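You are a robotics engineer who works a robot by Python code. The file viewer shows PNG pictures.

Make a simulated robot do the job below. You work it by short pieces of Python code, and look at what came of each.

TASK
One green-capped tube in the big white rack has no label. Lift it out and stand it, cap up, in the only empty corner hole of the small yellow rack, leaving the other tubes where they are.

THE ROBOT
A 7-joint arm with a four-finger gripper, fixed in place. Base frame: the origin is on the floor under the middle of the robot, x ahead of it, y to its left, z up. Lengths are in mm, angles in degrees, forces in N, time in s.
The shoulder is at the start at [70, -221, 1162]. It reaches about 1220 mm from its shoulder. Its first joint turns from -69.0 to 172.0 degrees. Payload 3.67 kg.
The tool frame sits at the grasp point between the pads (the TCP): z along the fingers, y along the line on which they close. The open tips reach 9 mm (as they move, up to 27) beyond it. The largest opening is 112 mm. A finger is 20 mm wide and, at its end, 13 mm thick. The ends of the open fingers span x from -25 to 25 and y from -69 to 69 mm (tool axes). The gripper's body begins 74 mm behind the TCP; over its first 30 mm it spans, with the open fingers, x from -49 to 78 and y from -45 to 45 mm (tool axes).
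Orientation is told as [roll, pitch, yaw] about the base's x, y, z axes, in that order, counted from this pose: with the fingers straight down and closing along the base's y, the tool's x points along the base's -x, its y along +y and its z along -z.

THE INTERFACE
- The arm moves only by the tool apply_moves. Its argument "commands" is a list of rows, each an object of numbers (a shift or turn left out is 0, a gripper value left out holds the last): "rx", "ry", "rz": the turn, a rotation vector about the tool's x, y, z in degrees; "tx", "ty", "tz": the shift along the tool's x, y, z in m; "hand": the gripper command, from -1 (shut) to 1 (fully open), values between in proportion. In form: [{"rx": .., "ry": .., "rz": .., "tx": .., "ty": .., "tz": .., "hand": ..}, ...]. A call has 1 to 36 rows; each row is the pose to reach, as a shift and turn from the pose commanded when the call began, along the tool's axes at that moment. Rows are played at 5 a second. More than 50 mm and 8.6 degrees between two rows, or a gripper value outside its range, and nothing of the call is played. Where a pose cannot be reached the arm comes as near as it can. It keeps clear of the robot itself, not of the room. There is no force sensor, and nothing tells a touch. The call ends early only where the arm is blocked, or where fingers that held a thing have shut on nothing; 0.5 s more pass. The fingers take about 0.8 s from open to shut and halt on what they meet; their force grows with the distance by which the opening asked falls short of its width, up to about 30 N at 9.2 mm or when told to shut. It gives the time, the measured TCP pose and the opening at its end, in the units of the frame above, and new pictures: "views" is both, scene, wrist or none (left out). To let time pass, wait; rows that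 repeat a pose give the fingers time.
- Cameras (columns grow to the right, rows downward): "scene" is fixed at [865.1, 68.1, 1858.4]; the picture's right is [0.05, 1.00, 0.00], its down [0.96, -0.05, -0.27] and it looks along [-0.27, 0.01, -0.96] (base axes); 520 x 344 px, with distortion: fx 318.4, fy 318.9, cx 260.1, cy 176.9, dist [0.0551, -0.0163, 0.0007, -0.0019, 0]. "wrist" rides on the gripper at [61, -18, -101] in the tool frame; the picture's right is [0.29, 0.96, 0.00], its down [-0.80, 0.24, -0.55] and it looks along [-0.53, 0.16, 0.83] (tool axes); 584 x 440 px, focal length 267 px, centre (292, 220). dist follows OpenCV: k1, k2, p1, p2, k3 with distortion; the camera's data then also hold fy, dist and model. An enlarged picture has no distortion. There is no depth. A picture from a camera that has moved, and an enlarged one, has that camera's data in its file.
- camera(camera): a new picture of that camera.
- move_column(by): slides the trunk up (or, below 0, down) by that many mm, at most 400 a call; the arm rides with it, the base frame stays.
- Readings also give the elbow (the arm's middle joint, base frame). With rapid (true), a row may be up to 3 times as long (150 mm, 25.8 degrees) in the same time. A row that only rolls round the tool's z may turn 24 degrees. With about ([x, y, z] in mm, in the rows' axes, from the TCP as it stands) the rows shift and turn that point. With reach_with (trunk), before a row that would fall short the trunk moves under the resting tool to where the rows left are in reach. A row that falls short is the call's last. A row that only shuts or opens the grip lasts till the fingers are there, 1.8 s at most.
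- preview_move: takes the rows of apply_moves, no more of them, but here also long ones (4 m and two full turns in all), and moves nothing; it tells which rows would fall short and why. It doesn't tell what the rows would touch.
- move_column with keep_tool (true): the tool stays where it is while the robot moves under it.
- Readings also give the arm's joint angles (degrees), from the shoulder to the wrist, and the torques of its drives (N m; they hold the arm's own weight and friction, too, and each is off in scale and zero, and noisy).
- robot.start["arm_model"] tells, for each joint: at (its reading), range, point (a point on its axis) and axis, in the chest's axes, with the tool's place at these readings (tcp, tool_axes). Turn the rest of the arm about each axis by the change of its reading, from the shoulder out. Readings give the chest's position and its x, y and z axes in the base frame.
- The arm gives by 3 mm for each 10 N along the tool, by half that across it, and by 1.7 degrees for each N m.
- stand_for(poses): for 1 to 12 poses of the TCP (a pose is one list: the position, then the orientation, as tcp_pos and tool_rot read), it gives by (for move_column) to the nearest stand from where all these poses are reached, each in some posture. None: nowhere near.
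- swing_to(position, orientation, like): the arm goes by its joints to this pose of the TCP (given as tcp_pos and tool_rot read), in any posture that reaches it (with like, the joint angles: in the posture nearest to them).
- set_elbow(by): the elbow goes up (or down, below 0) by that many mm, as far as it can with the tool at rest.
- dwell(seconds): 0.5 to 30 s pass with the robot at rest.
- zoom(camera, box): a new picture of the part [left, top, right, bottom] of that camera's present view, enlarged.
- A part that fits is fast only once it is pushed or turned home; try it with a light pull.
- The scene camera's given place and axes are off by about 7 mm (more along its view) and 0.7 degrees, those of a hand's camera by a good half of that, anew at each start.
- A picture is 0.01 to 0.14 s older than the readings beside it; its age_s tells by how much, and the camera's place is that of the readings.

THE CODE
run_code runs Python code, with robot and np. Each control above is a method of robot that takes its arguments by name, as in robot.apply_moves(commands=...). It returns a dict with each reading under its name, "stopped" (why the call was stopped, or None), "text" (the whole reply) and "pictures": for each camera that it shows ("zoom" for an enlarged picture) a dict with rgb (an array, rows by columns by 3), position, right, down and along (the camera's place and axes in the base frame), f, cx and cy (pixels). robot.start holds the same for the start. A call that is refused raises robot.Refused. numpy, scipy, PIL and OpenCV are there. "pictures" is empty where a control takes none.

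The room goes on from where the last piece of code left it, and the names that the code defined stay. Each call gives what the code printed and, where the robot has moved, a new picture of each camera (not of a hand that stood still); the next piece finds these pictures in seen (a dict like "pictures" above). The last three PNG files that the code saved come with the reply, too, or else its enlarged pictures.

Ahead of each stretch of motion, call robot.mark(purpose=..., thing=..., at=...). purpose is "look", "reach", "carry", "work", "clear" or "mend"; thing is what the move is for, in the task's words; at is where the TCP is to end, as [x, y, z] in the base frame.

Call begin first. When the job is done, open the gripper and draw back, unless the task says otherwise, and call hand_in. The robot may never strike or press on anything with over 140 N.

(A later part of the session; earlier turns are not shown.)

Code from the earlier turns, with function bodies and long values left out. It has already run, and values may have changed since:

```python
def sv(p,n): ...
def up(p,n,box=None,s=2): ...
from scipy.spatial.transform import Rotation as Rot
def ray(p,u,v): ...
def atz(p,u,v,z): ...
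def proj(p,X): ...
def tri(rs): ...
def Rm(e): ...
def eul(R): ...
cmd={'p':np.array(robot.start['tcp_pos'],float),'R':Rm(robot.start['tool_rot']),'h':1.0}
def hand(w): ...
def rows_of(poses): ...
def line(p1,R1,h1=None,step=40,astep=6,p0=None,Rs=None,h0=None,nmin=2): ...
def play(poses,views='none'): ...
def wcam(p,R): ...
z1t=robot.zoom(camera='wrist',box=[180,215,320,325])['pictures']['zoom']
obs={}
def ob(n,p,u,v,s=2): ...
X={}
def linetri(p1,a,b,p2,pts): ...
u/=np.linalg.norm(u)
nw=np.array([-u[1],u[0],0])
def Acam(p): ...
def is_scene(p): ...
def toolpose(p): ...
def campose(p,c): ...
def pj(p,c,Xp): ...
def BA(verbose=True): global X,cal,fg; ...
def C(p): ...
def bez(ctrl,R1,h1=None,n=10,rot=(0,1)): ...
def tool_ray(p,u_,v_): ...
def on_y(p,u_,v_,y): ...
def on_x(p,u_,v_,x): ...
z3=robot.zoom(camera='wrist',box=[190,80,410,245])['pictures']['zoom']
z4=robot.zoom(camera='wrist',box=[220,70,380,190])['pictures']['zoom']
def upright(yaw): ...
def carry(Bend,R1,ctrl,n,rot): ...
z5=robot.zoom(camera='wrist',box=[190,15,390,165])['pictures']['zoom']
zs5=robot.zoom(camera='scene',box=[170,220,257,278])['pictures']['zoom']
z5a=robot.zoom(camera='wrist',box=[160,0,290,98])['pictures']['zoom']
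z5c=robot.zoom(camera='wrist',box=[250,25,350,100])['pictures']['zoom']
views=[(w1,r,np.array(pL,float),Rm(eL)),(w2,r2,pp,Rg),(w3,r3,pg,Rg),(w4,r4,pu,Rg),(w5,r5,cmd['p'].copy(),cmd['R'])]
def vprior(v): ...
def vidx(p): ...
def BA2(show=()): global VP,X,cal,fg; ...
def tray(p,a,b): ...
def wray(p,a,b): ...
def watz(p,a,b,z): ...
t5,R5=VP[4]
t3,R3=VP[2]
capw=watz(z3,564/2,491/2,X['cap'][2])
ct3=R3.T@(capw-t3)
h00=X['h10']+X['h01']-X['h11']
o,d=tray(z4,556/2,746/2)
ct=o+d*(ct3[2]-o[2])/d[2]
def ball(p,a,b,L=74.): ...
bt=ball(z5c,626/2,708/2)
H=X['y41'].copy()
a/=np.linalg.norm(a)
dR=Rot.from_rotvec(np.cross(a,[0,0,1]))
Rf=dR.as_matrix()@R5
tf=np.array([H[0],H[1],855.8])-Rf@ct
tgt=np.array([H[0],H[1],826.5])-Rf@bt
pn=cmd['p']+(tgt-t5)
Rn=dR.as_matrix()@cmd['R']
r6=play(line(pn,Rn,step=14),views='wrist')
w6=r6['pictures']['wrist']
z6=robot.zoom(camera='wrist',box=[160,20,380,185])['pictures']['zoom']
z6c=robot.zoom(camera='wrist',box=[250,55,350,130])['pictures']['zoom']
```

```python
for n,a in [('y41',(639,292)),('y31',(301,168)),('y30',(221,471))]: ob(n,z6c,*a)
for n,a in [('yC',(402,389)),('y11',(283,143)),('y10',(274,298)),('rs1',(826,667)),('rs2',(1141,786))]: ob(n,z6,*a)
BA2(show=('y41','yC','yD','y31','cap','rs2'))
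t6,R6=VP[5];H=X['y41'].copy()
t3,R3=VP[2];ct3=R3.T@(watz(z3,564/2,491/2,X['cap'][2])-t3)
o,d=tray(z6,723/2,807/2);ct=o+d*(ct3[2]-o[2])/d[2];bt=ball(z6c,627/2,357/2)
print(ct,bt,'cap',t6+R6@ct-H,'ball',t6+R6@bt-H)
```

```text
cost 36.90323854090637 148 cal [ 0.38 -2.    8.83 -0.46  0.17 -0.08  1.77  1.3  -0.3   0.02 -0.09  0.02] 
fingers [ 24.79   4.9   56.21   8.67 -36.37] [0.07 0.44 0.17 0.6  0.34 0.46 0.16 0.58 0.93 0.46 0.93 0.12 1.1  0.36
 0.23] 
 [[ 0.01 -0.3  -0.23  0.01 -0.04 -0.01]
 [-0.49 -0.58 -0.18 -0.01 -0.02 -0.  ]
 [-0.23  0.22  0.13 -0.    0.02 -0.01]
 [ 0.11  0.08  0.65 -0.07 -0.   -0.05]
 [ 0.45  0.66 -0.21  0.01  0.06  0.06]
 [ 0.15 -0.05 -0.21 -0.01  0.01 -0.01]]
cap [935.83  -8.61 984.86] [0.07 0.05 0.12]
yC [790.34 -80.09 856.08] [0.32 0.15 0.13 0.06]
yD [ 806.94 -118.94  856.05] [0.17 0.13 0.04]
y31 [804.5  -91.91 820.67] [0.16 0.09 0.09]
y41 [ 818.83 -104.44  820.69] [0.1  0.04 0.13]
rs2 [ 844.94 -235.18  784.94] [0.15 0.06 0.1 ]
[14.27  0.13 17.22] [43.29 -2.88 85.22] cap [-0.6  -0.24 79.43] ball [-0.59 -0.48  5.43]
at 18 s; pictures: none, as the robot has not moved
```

```python
p0=cmd['p'].copy();pe=p0+[0.55,0.35,-42]
ps=line(pe,cmd['R'],step=7)
ps=[(np.array([pe[0],pe[1],p[2]]),R,h) for p,R,h in ps]
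robot.mark(purpose='carry',thing='unlabelled tube into the empty corner hole of the small yellow rack',at=[float(v) for v in pe])
r7=play(ps,views='wrist');w7=r7['pictures']['wrist']
z7=robot.zoom(camera='wrist',box=[170,70,390,235])['pictures']['zoom'];up(z7,'z7.png')
zs7=robot.zoom(camera='scene',box=[170,220,257,278])['pictures']['zoom'];up(zs7,'zs7.png',s=3)
```

```text
time: 20.6
tcp_pos: [813.9, -108.2, 880.7]
tool_rot: [2.8, -23.2, -129.9]
width: 15.2
joint angles: [110.7, 14.2, 45.2, 79.3, 118.1, 81.5, -1.6]
joint torques: [51.54, -0.19, 11.14, -5.54, -0.26, 0.59, 0.17]
elbow: [558.8, -321.8, 1317.9]
joints allow a turn about the tool's z of: [200.0, -170.0]
trunk travel left (down, up): [-610.0, 230.0]
chest position: [0.0, 0.5, 1161.0]
chest axes: [[1.0, 0.0, -0.0001], [0.0, 1.0, 0.0002], [0.0001, -0.0002, 1.0]]
cmd [ 814.59 -107.89  880.18] [   2.71  -23.21 -130.06]
at 21 s; pictures: scene, wrist, z7.png, zs7.png
```

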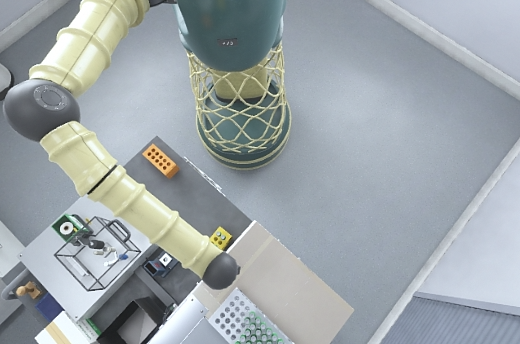

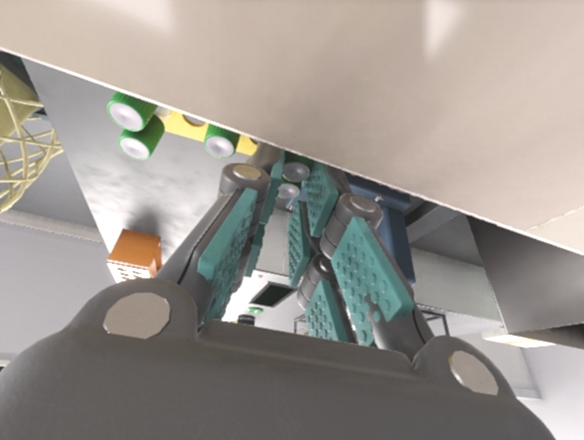

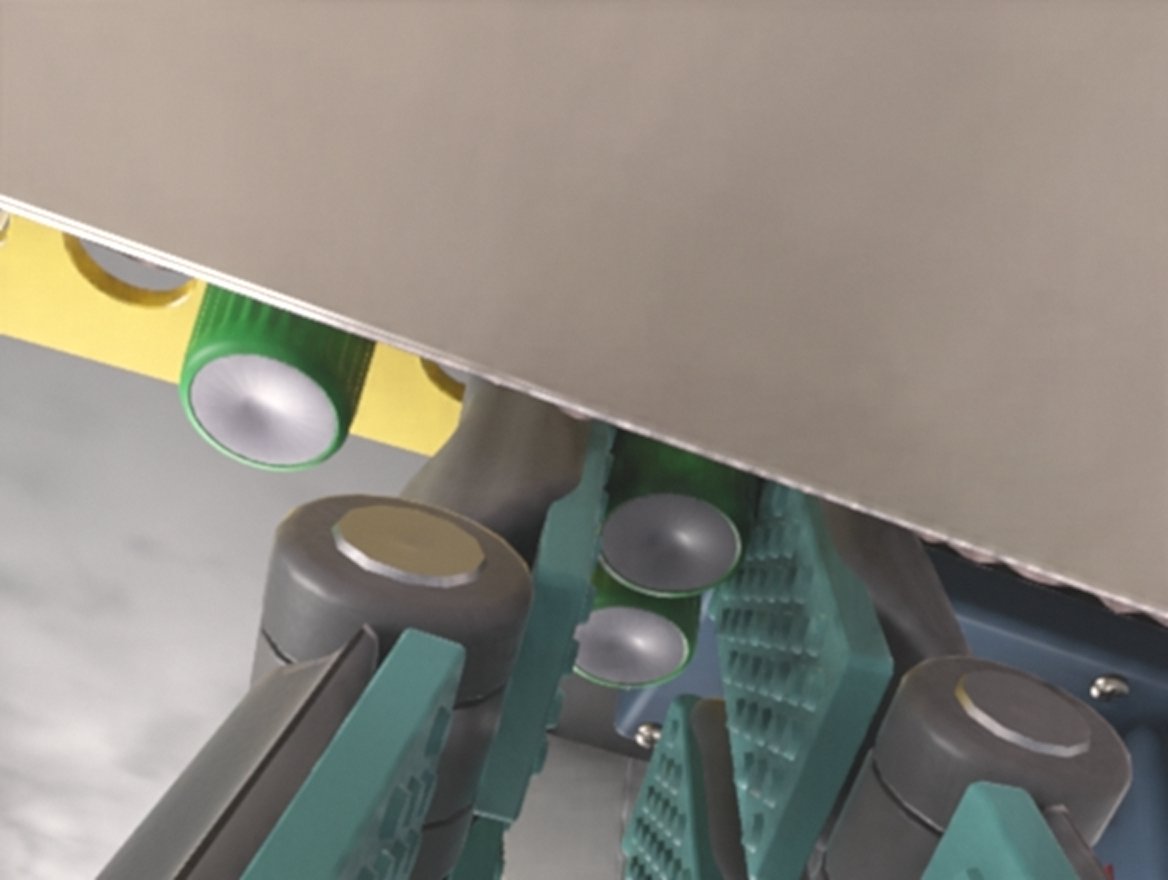

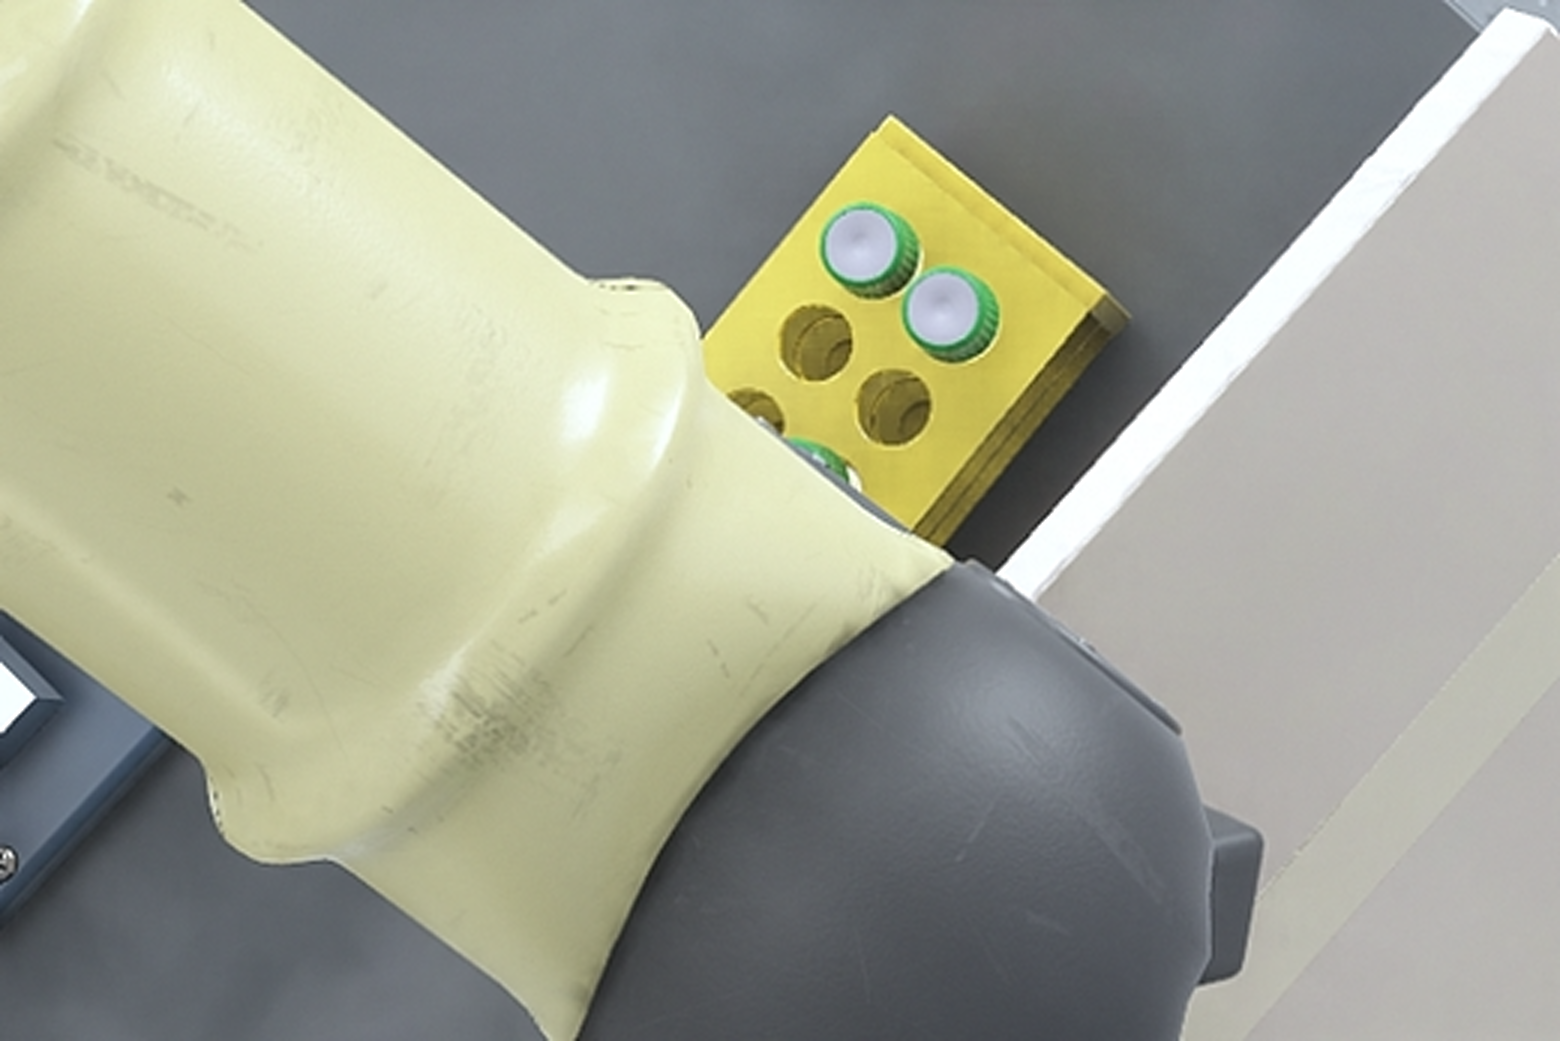

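```python
p0=cmd['p'].copy();pc_=p0+[0,0,130]+nw*15
robot.mark(purpose='clear',thing='unlabelled tube standing in the small yellow rack',at=[float(v) for v in pc_])
r8=play([(p0,cmd['R'],hand(23))])
if r8['width']>19.5:
    r9=play(bez([p0+[0,0,60],pc_],cmd['R'],n=9),views='both');w9=r9['pictures']['wrist']
    views.append((w9,r9,cmd['p'].copy(),cmd['R']))
    z9=robot.zoom(camera='wrist',box=[170,0,370,150])['pictures']['zoom'];up(z9,'z9.png')
    zs9=robot.zoom(camera='scene',box=[140,215,335,344])['pictures']['zoom'];up(zs9,'zs9.png')
```

```text
time: 21.2
tcp_pos: [814.4, -107.1, 881.0]
tool_rot: [2.7, -23.2, -129.9]
width: 23.2
joint angles: [110.7, 14.1, 45.2, 79.3, 118.1, 81.5, -1.6]
joint torques: [51.61, 0.37, 11.17, -5.8, -0.28, 0.61, 0.2]
elbow: [556.8, -322.9, 1321.6]
joints allow a turn about the tool's z of: [200.0, -170.0]
trunk travel left (down, up): [-610.0, 230.0]
chest position: [0.2, 0.4, 1161.0]
chest axes: [[1.0, 0.0, -0.0002], [0.0, 1.0, 0.0003], [0.0002, -0.0003, 1.0]]
cmd [ 814.59 -107.89  880.18] [   2.71  -23.21 -130.06]
time: 23.4
tcp_pos: [824.4, -96.7, 1008.4]
tool_rot: [2.7, -23.2, -129.9]
width: 23.2
joint angles: [117.7, 14.2, 48.6, 77.1, 122.1, 90.2, -4.6]
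joint torques: [50.85, 0.05, 10.68, -7.13, -0.32, 0.63, 0.24]
elbow: [534.7, -324.4, 1380.4]
joints allow a turn about the tool's z of: [200.0, -170.0]
trunk travel left (down, up): [-610.0, 230.0]
chest position: [0.1, 0.4, 1161.0]
chest axes: [[1.0, 0.0, -0.0001], [0.0, 1.0, 0.0003], [0.0001, -0.0003, 1.0]]
cmd [ 825.24  -97.32 1010.18] [   2.71  -23.21 -130.06]
at 23 s; pictures: scene, wrist, z9.png, zs9.png
```

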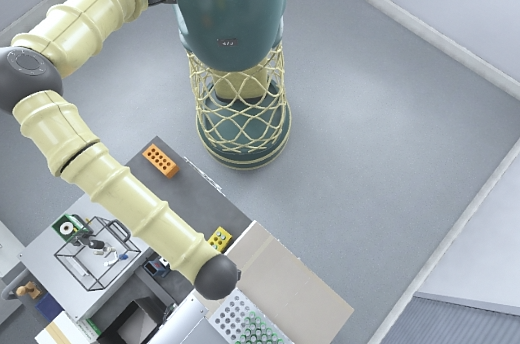

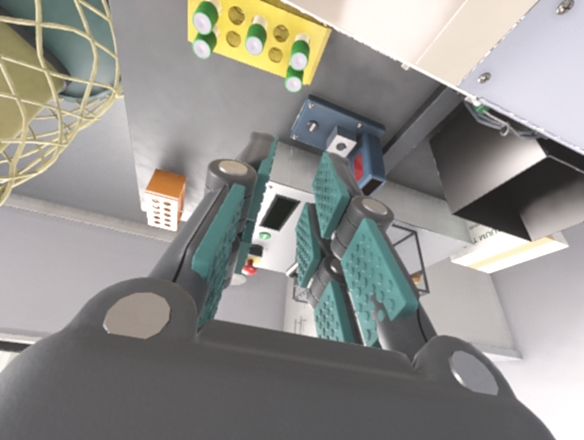

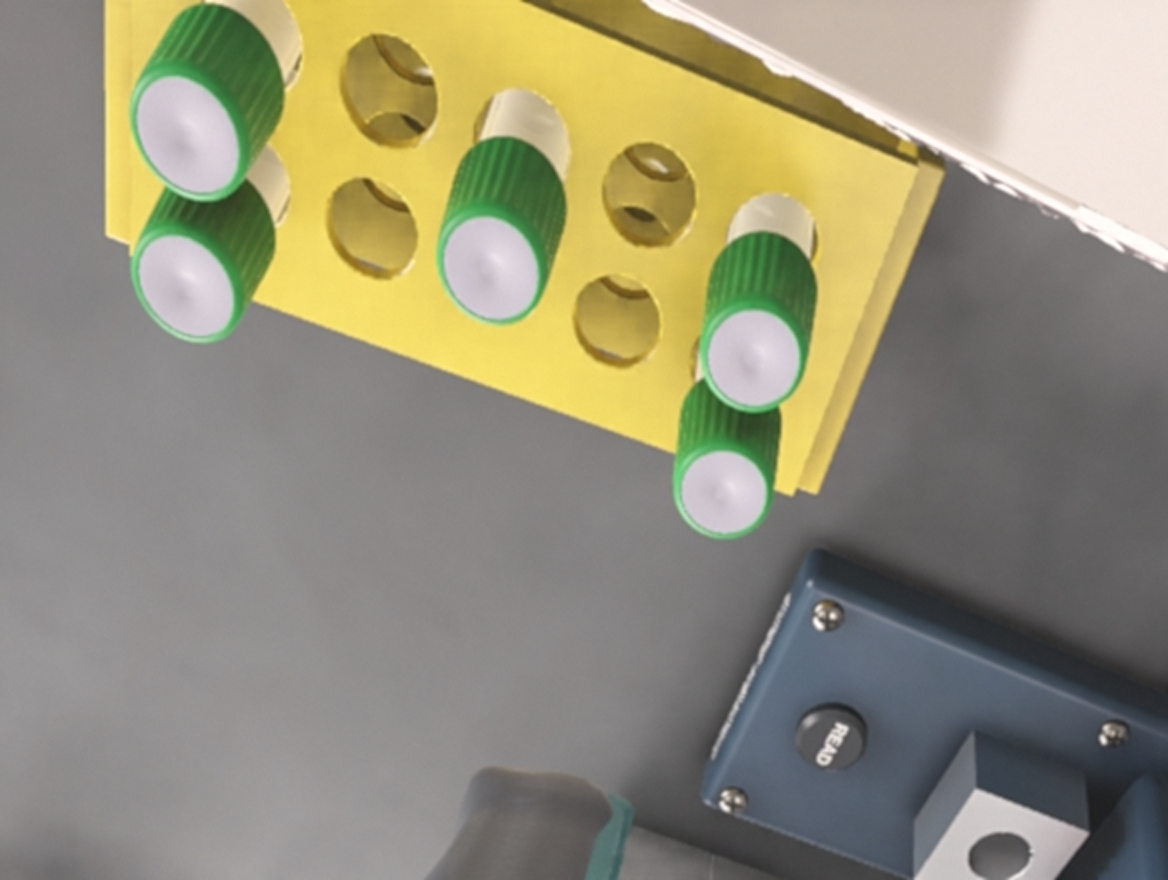

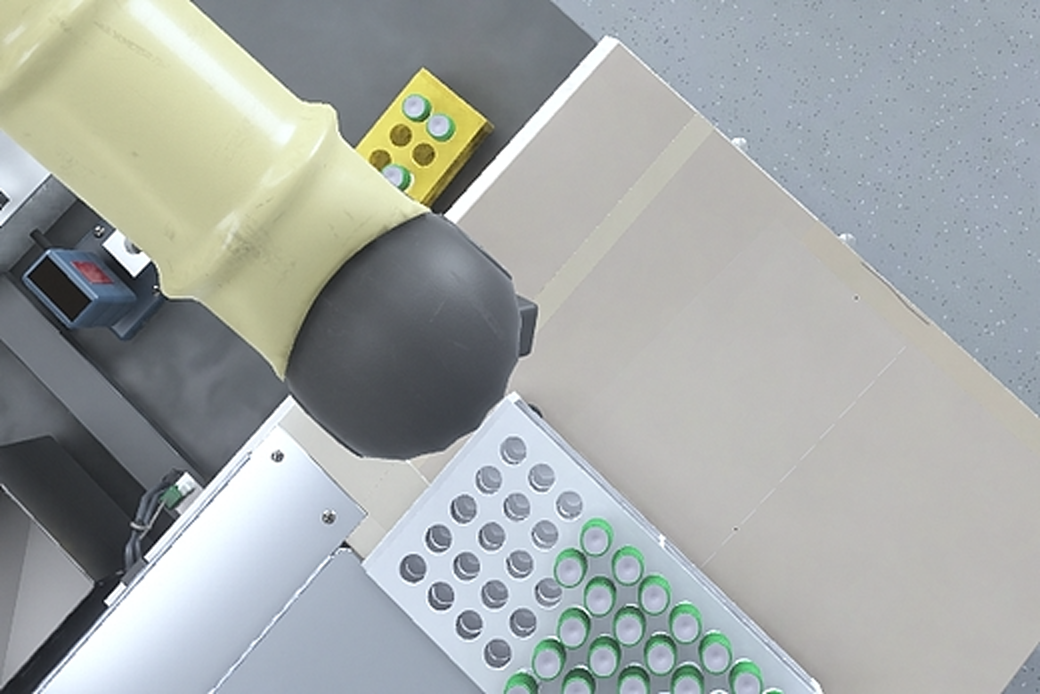

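```python
for n,a in [('rs1',(827,616)),('rs2',(1113,734))]: ob(n,z9,*a)
BA2(show=('y41','y31','y30','yD','yC'))
for n,a,z in [('new cap',(754,358),856),('yD',(724,492),856),('yC',(491,267),856),('y31',(650,194),820.7),('y30',(617,320),820.7),('y41',(773,243),820.7)]:
    print(n,watz(z9,a[0]/2,a[1]/2,z))
print('cap disc widths at z=856:',[round(np.linalg.norm(watz(z9,a/2,v/2,856)-watz(z9,b/2,v/2,856)),2) for a,b,v in [(707,802,358),(681,768,492),(443,539,267)]])
pz=cmd['p']+[0,0,60]
robot.mark(purpose='clear',thing='small yellow rack',at=[float(v) for v in pz])
r10=play(line(pz,cmd['R'],1.0,step=20),views='both')
z10=robot.zoom(camera='wrist',box=[190,0,350,120])['pictures']['zoom'];up(z10,'z10.png')
```

```text
cost 37.0313920123472 152 cal [ 0.39 -2.05  8.65 -0.46  0.17 -0.08  1.77  1.29 -0.29  0.01 -0.09  0.02] 
fingers [ 24.79   4.9   56.21   8.67 -36.37] [0.07 0.44 0.18 0.6  0.34 0.46 0.15 0.58 0.93 0.46 0.93 0.12 1.09 0.35
 0.24] 
 [[ 0.03 -0.3  -0.23  0.01 -0.04 -0.01]
 [-0.5  -0.58 -0.19 -0.01 -0.02 -0.  ]
 [-0.24  0.23  0.13  0.    0.02 -0.01]
 [ 0.1   0.09  0.64 -0.07 -0.   -0.05]
 [ 0.45  0.67 -0.24  0.02  0.06  0.06]
 [ 0.15 -0.03 -0.24 -0.    0.01 -0.  ]
 [-0.   -0.04  0.08 -0.02 -0.   -0.  ]]
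yC [790.36 -80.05 856.09] [0.32 0.15 0.13 0.06]
yD [ 806.96 -118.9   856.06] [0.17 0.13 0.04]
y31 [804.52 -91.87 820.69] [0.16 0.09 0.09]
y41 [ 818.84 -104.4   820.71] [0.1  0.04 0.13]
y30 [ 792.44 -105.58  820.68] [0.08 0.1  0.02]
new cap [ 818.63 -103.5   856.  ]
yD [ 807.49 -119.15  856.  ]
yC [790.89 -80.29 856.  ]
y31 [804.83 -91.93 820.7 ]
y30 [ 792.64 -105.59  820.7 ]
y41 [ 819.09 -104.57  820.7 ]
cap disc widths at z=856: [np.float64(12.89), np.float64(12.71), np.float64(12.72)]
time: 24.8
tcp_pos: [826.5, -97.9, 1070.5]
tool_rot: [2.6, -22.9, -129.9]
width: 112.1
joint angles: [120.9, 14.5, 50.0, 75.7, 123.7, 94.2, -6.1]
joint torques: [50.51, -0.36, 10.8, -7.81, -0.31, 0.58, 0.22]
elbow: [518.2, -323.0, 1405.4]
joints allow a turn about the tool's z of: [200.0, -170.0]
trunk travel left (down, up): [-610.0, 230.0]
chest position: [0.2, 0.5, 1161.0]
chest axes: [[1.0, 0.0, -0.0003], [0.0, 1.0, 0.0002], [0.0003, -0.0002, 1.0]]
cmd [ 825.24  -97.32 1070.18] [   2.71  -23.21 -130.06]
at 25 s; pictures: scene, wrist, z10.png
```

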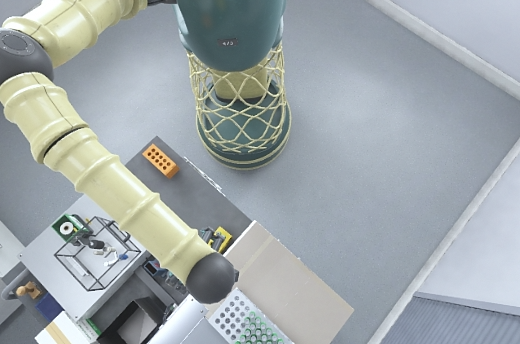

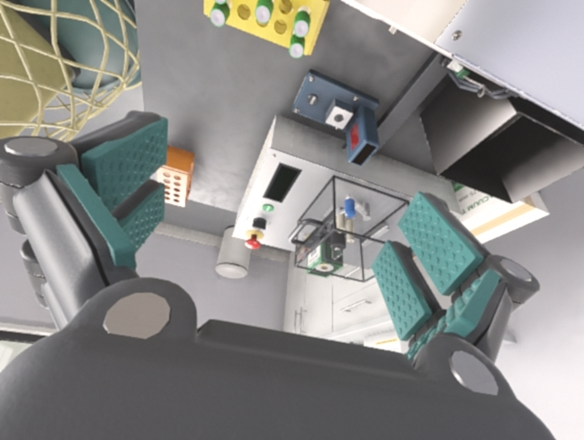

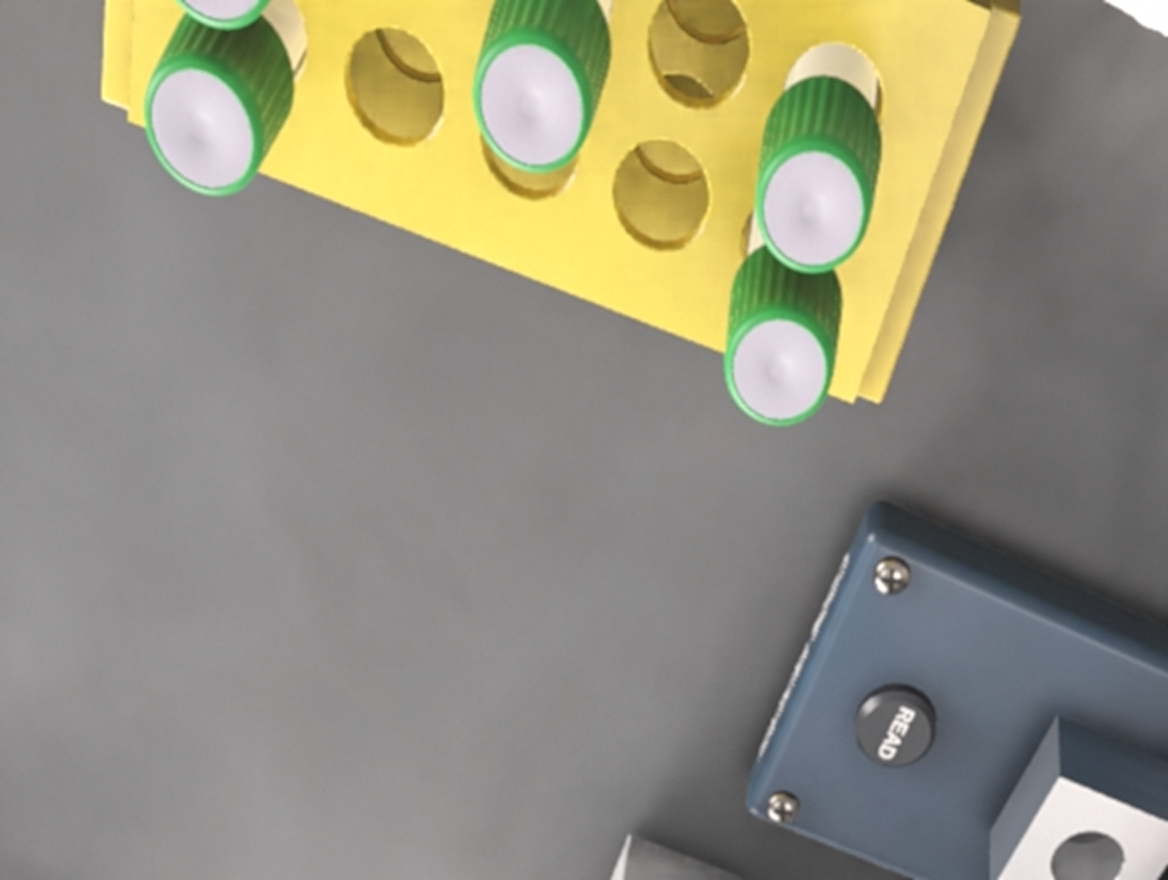

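Request:
hand_in()

```text
Handed in.
```

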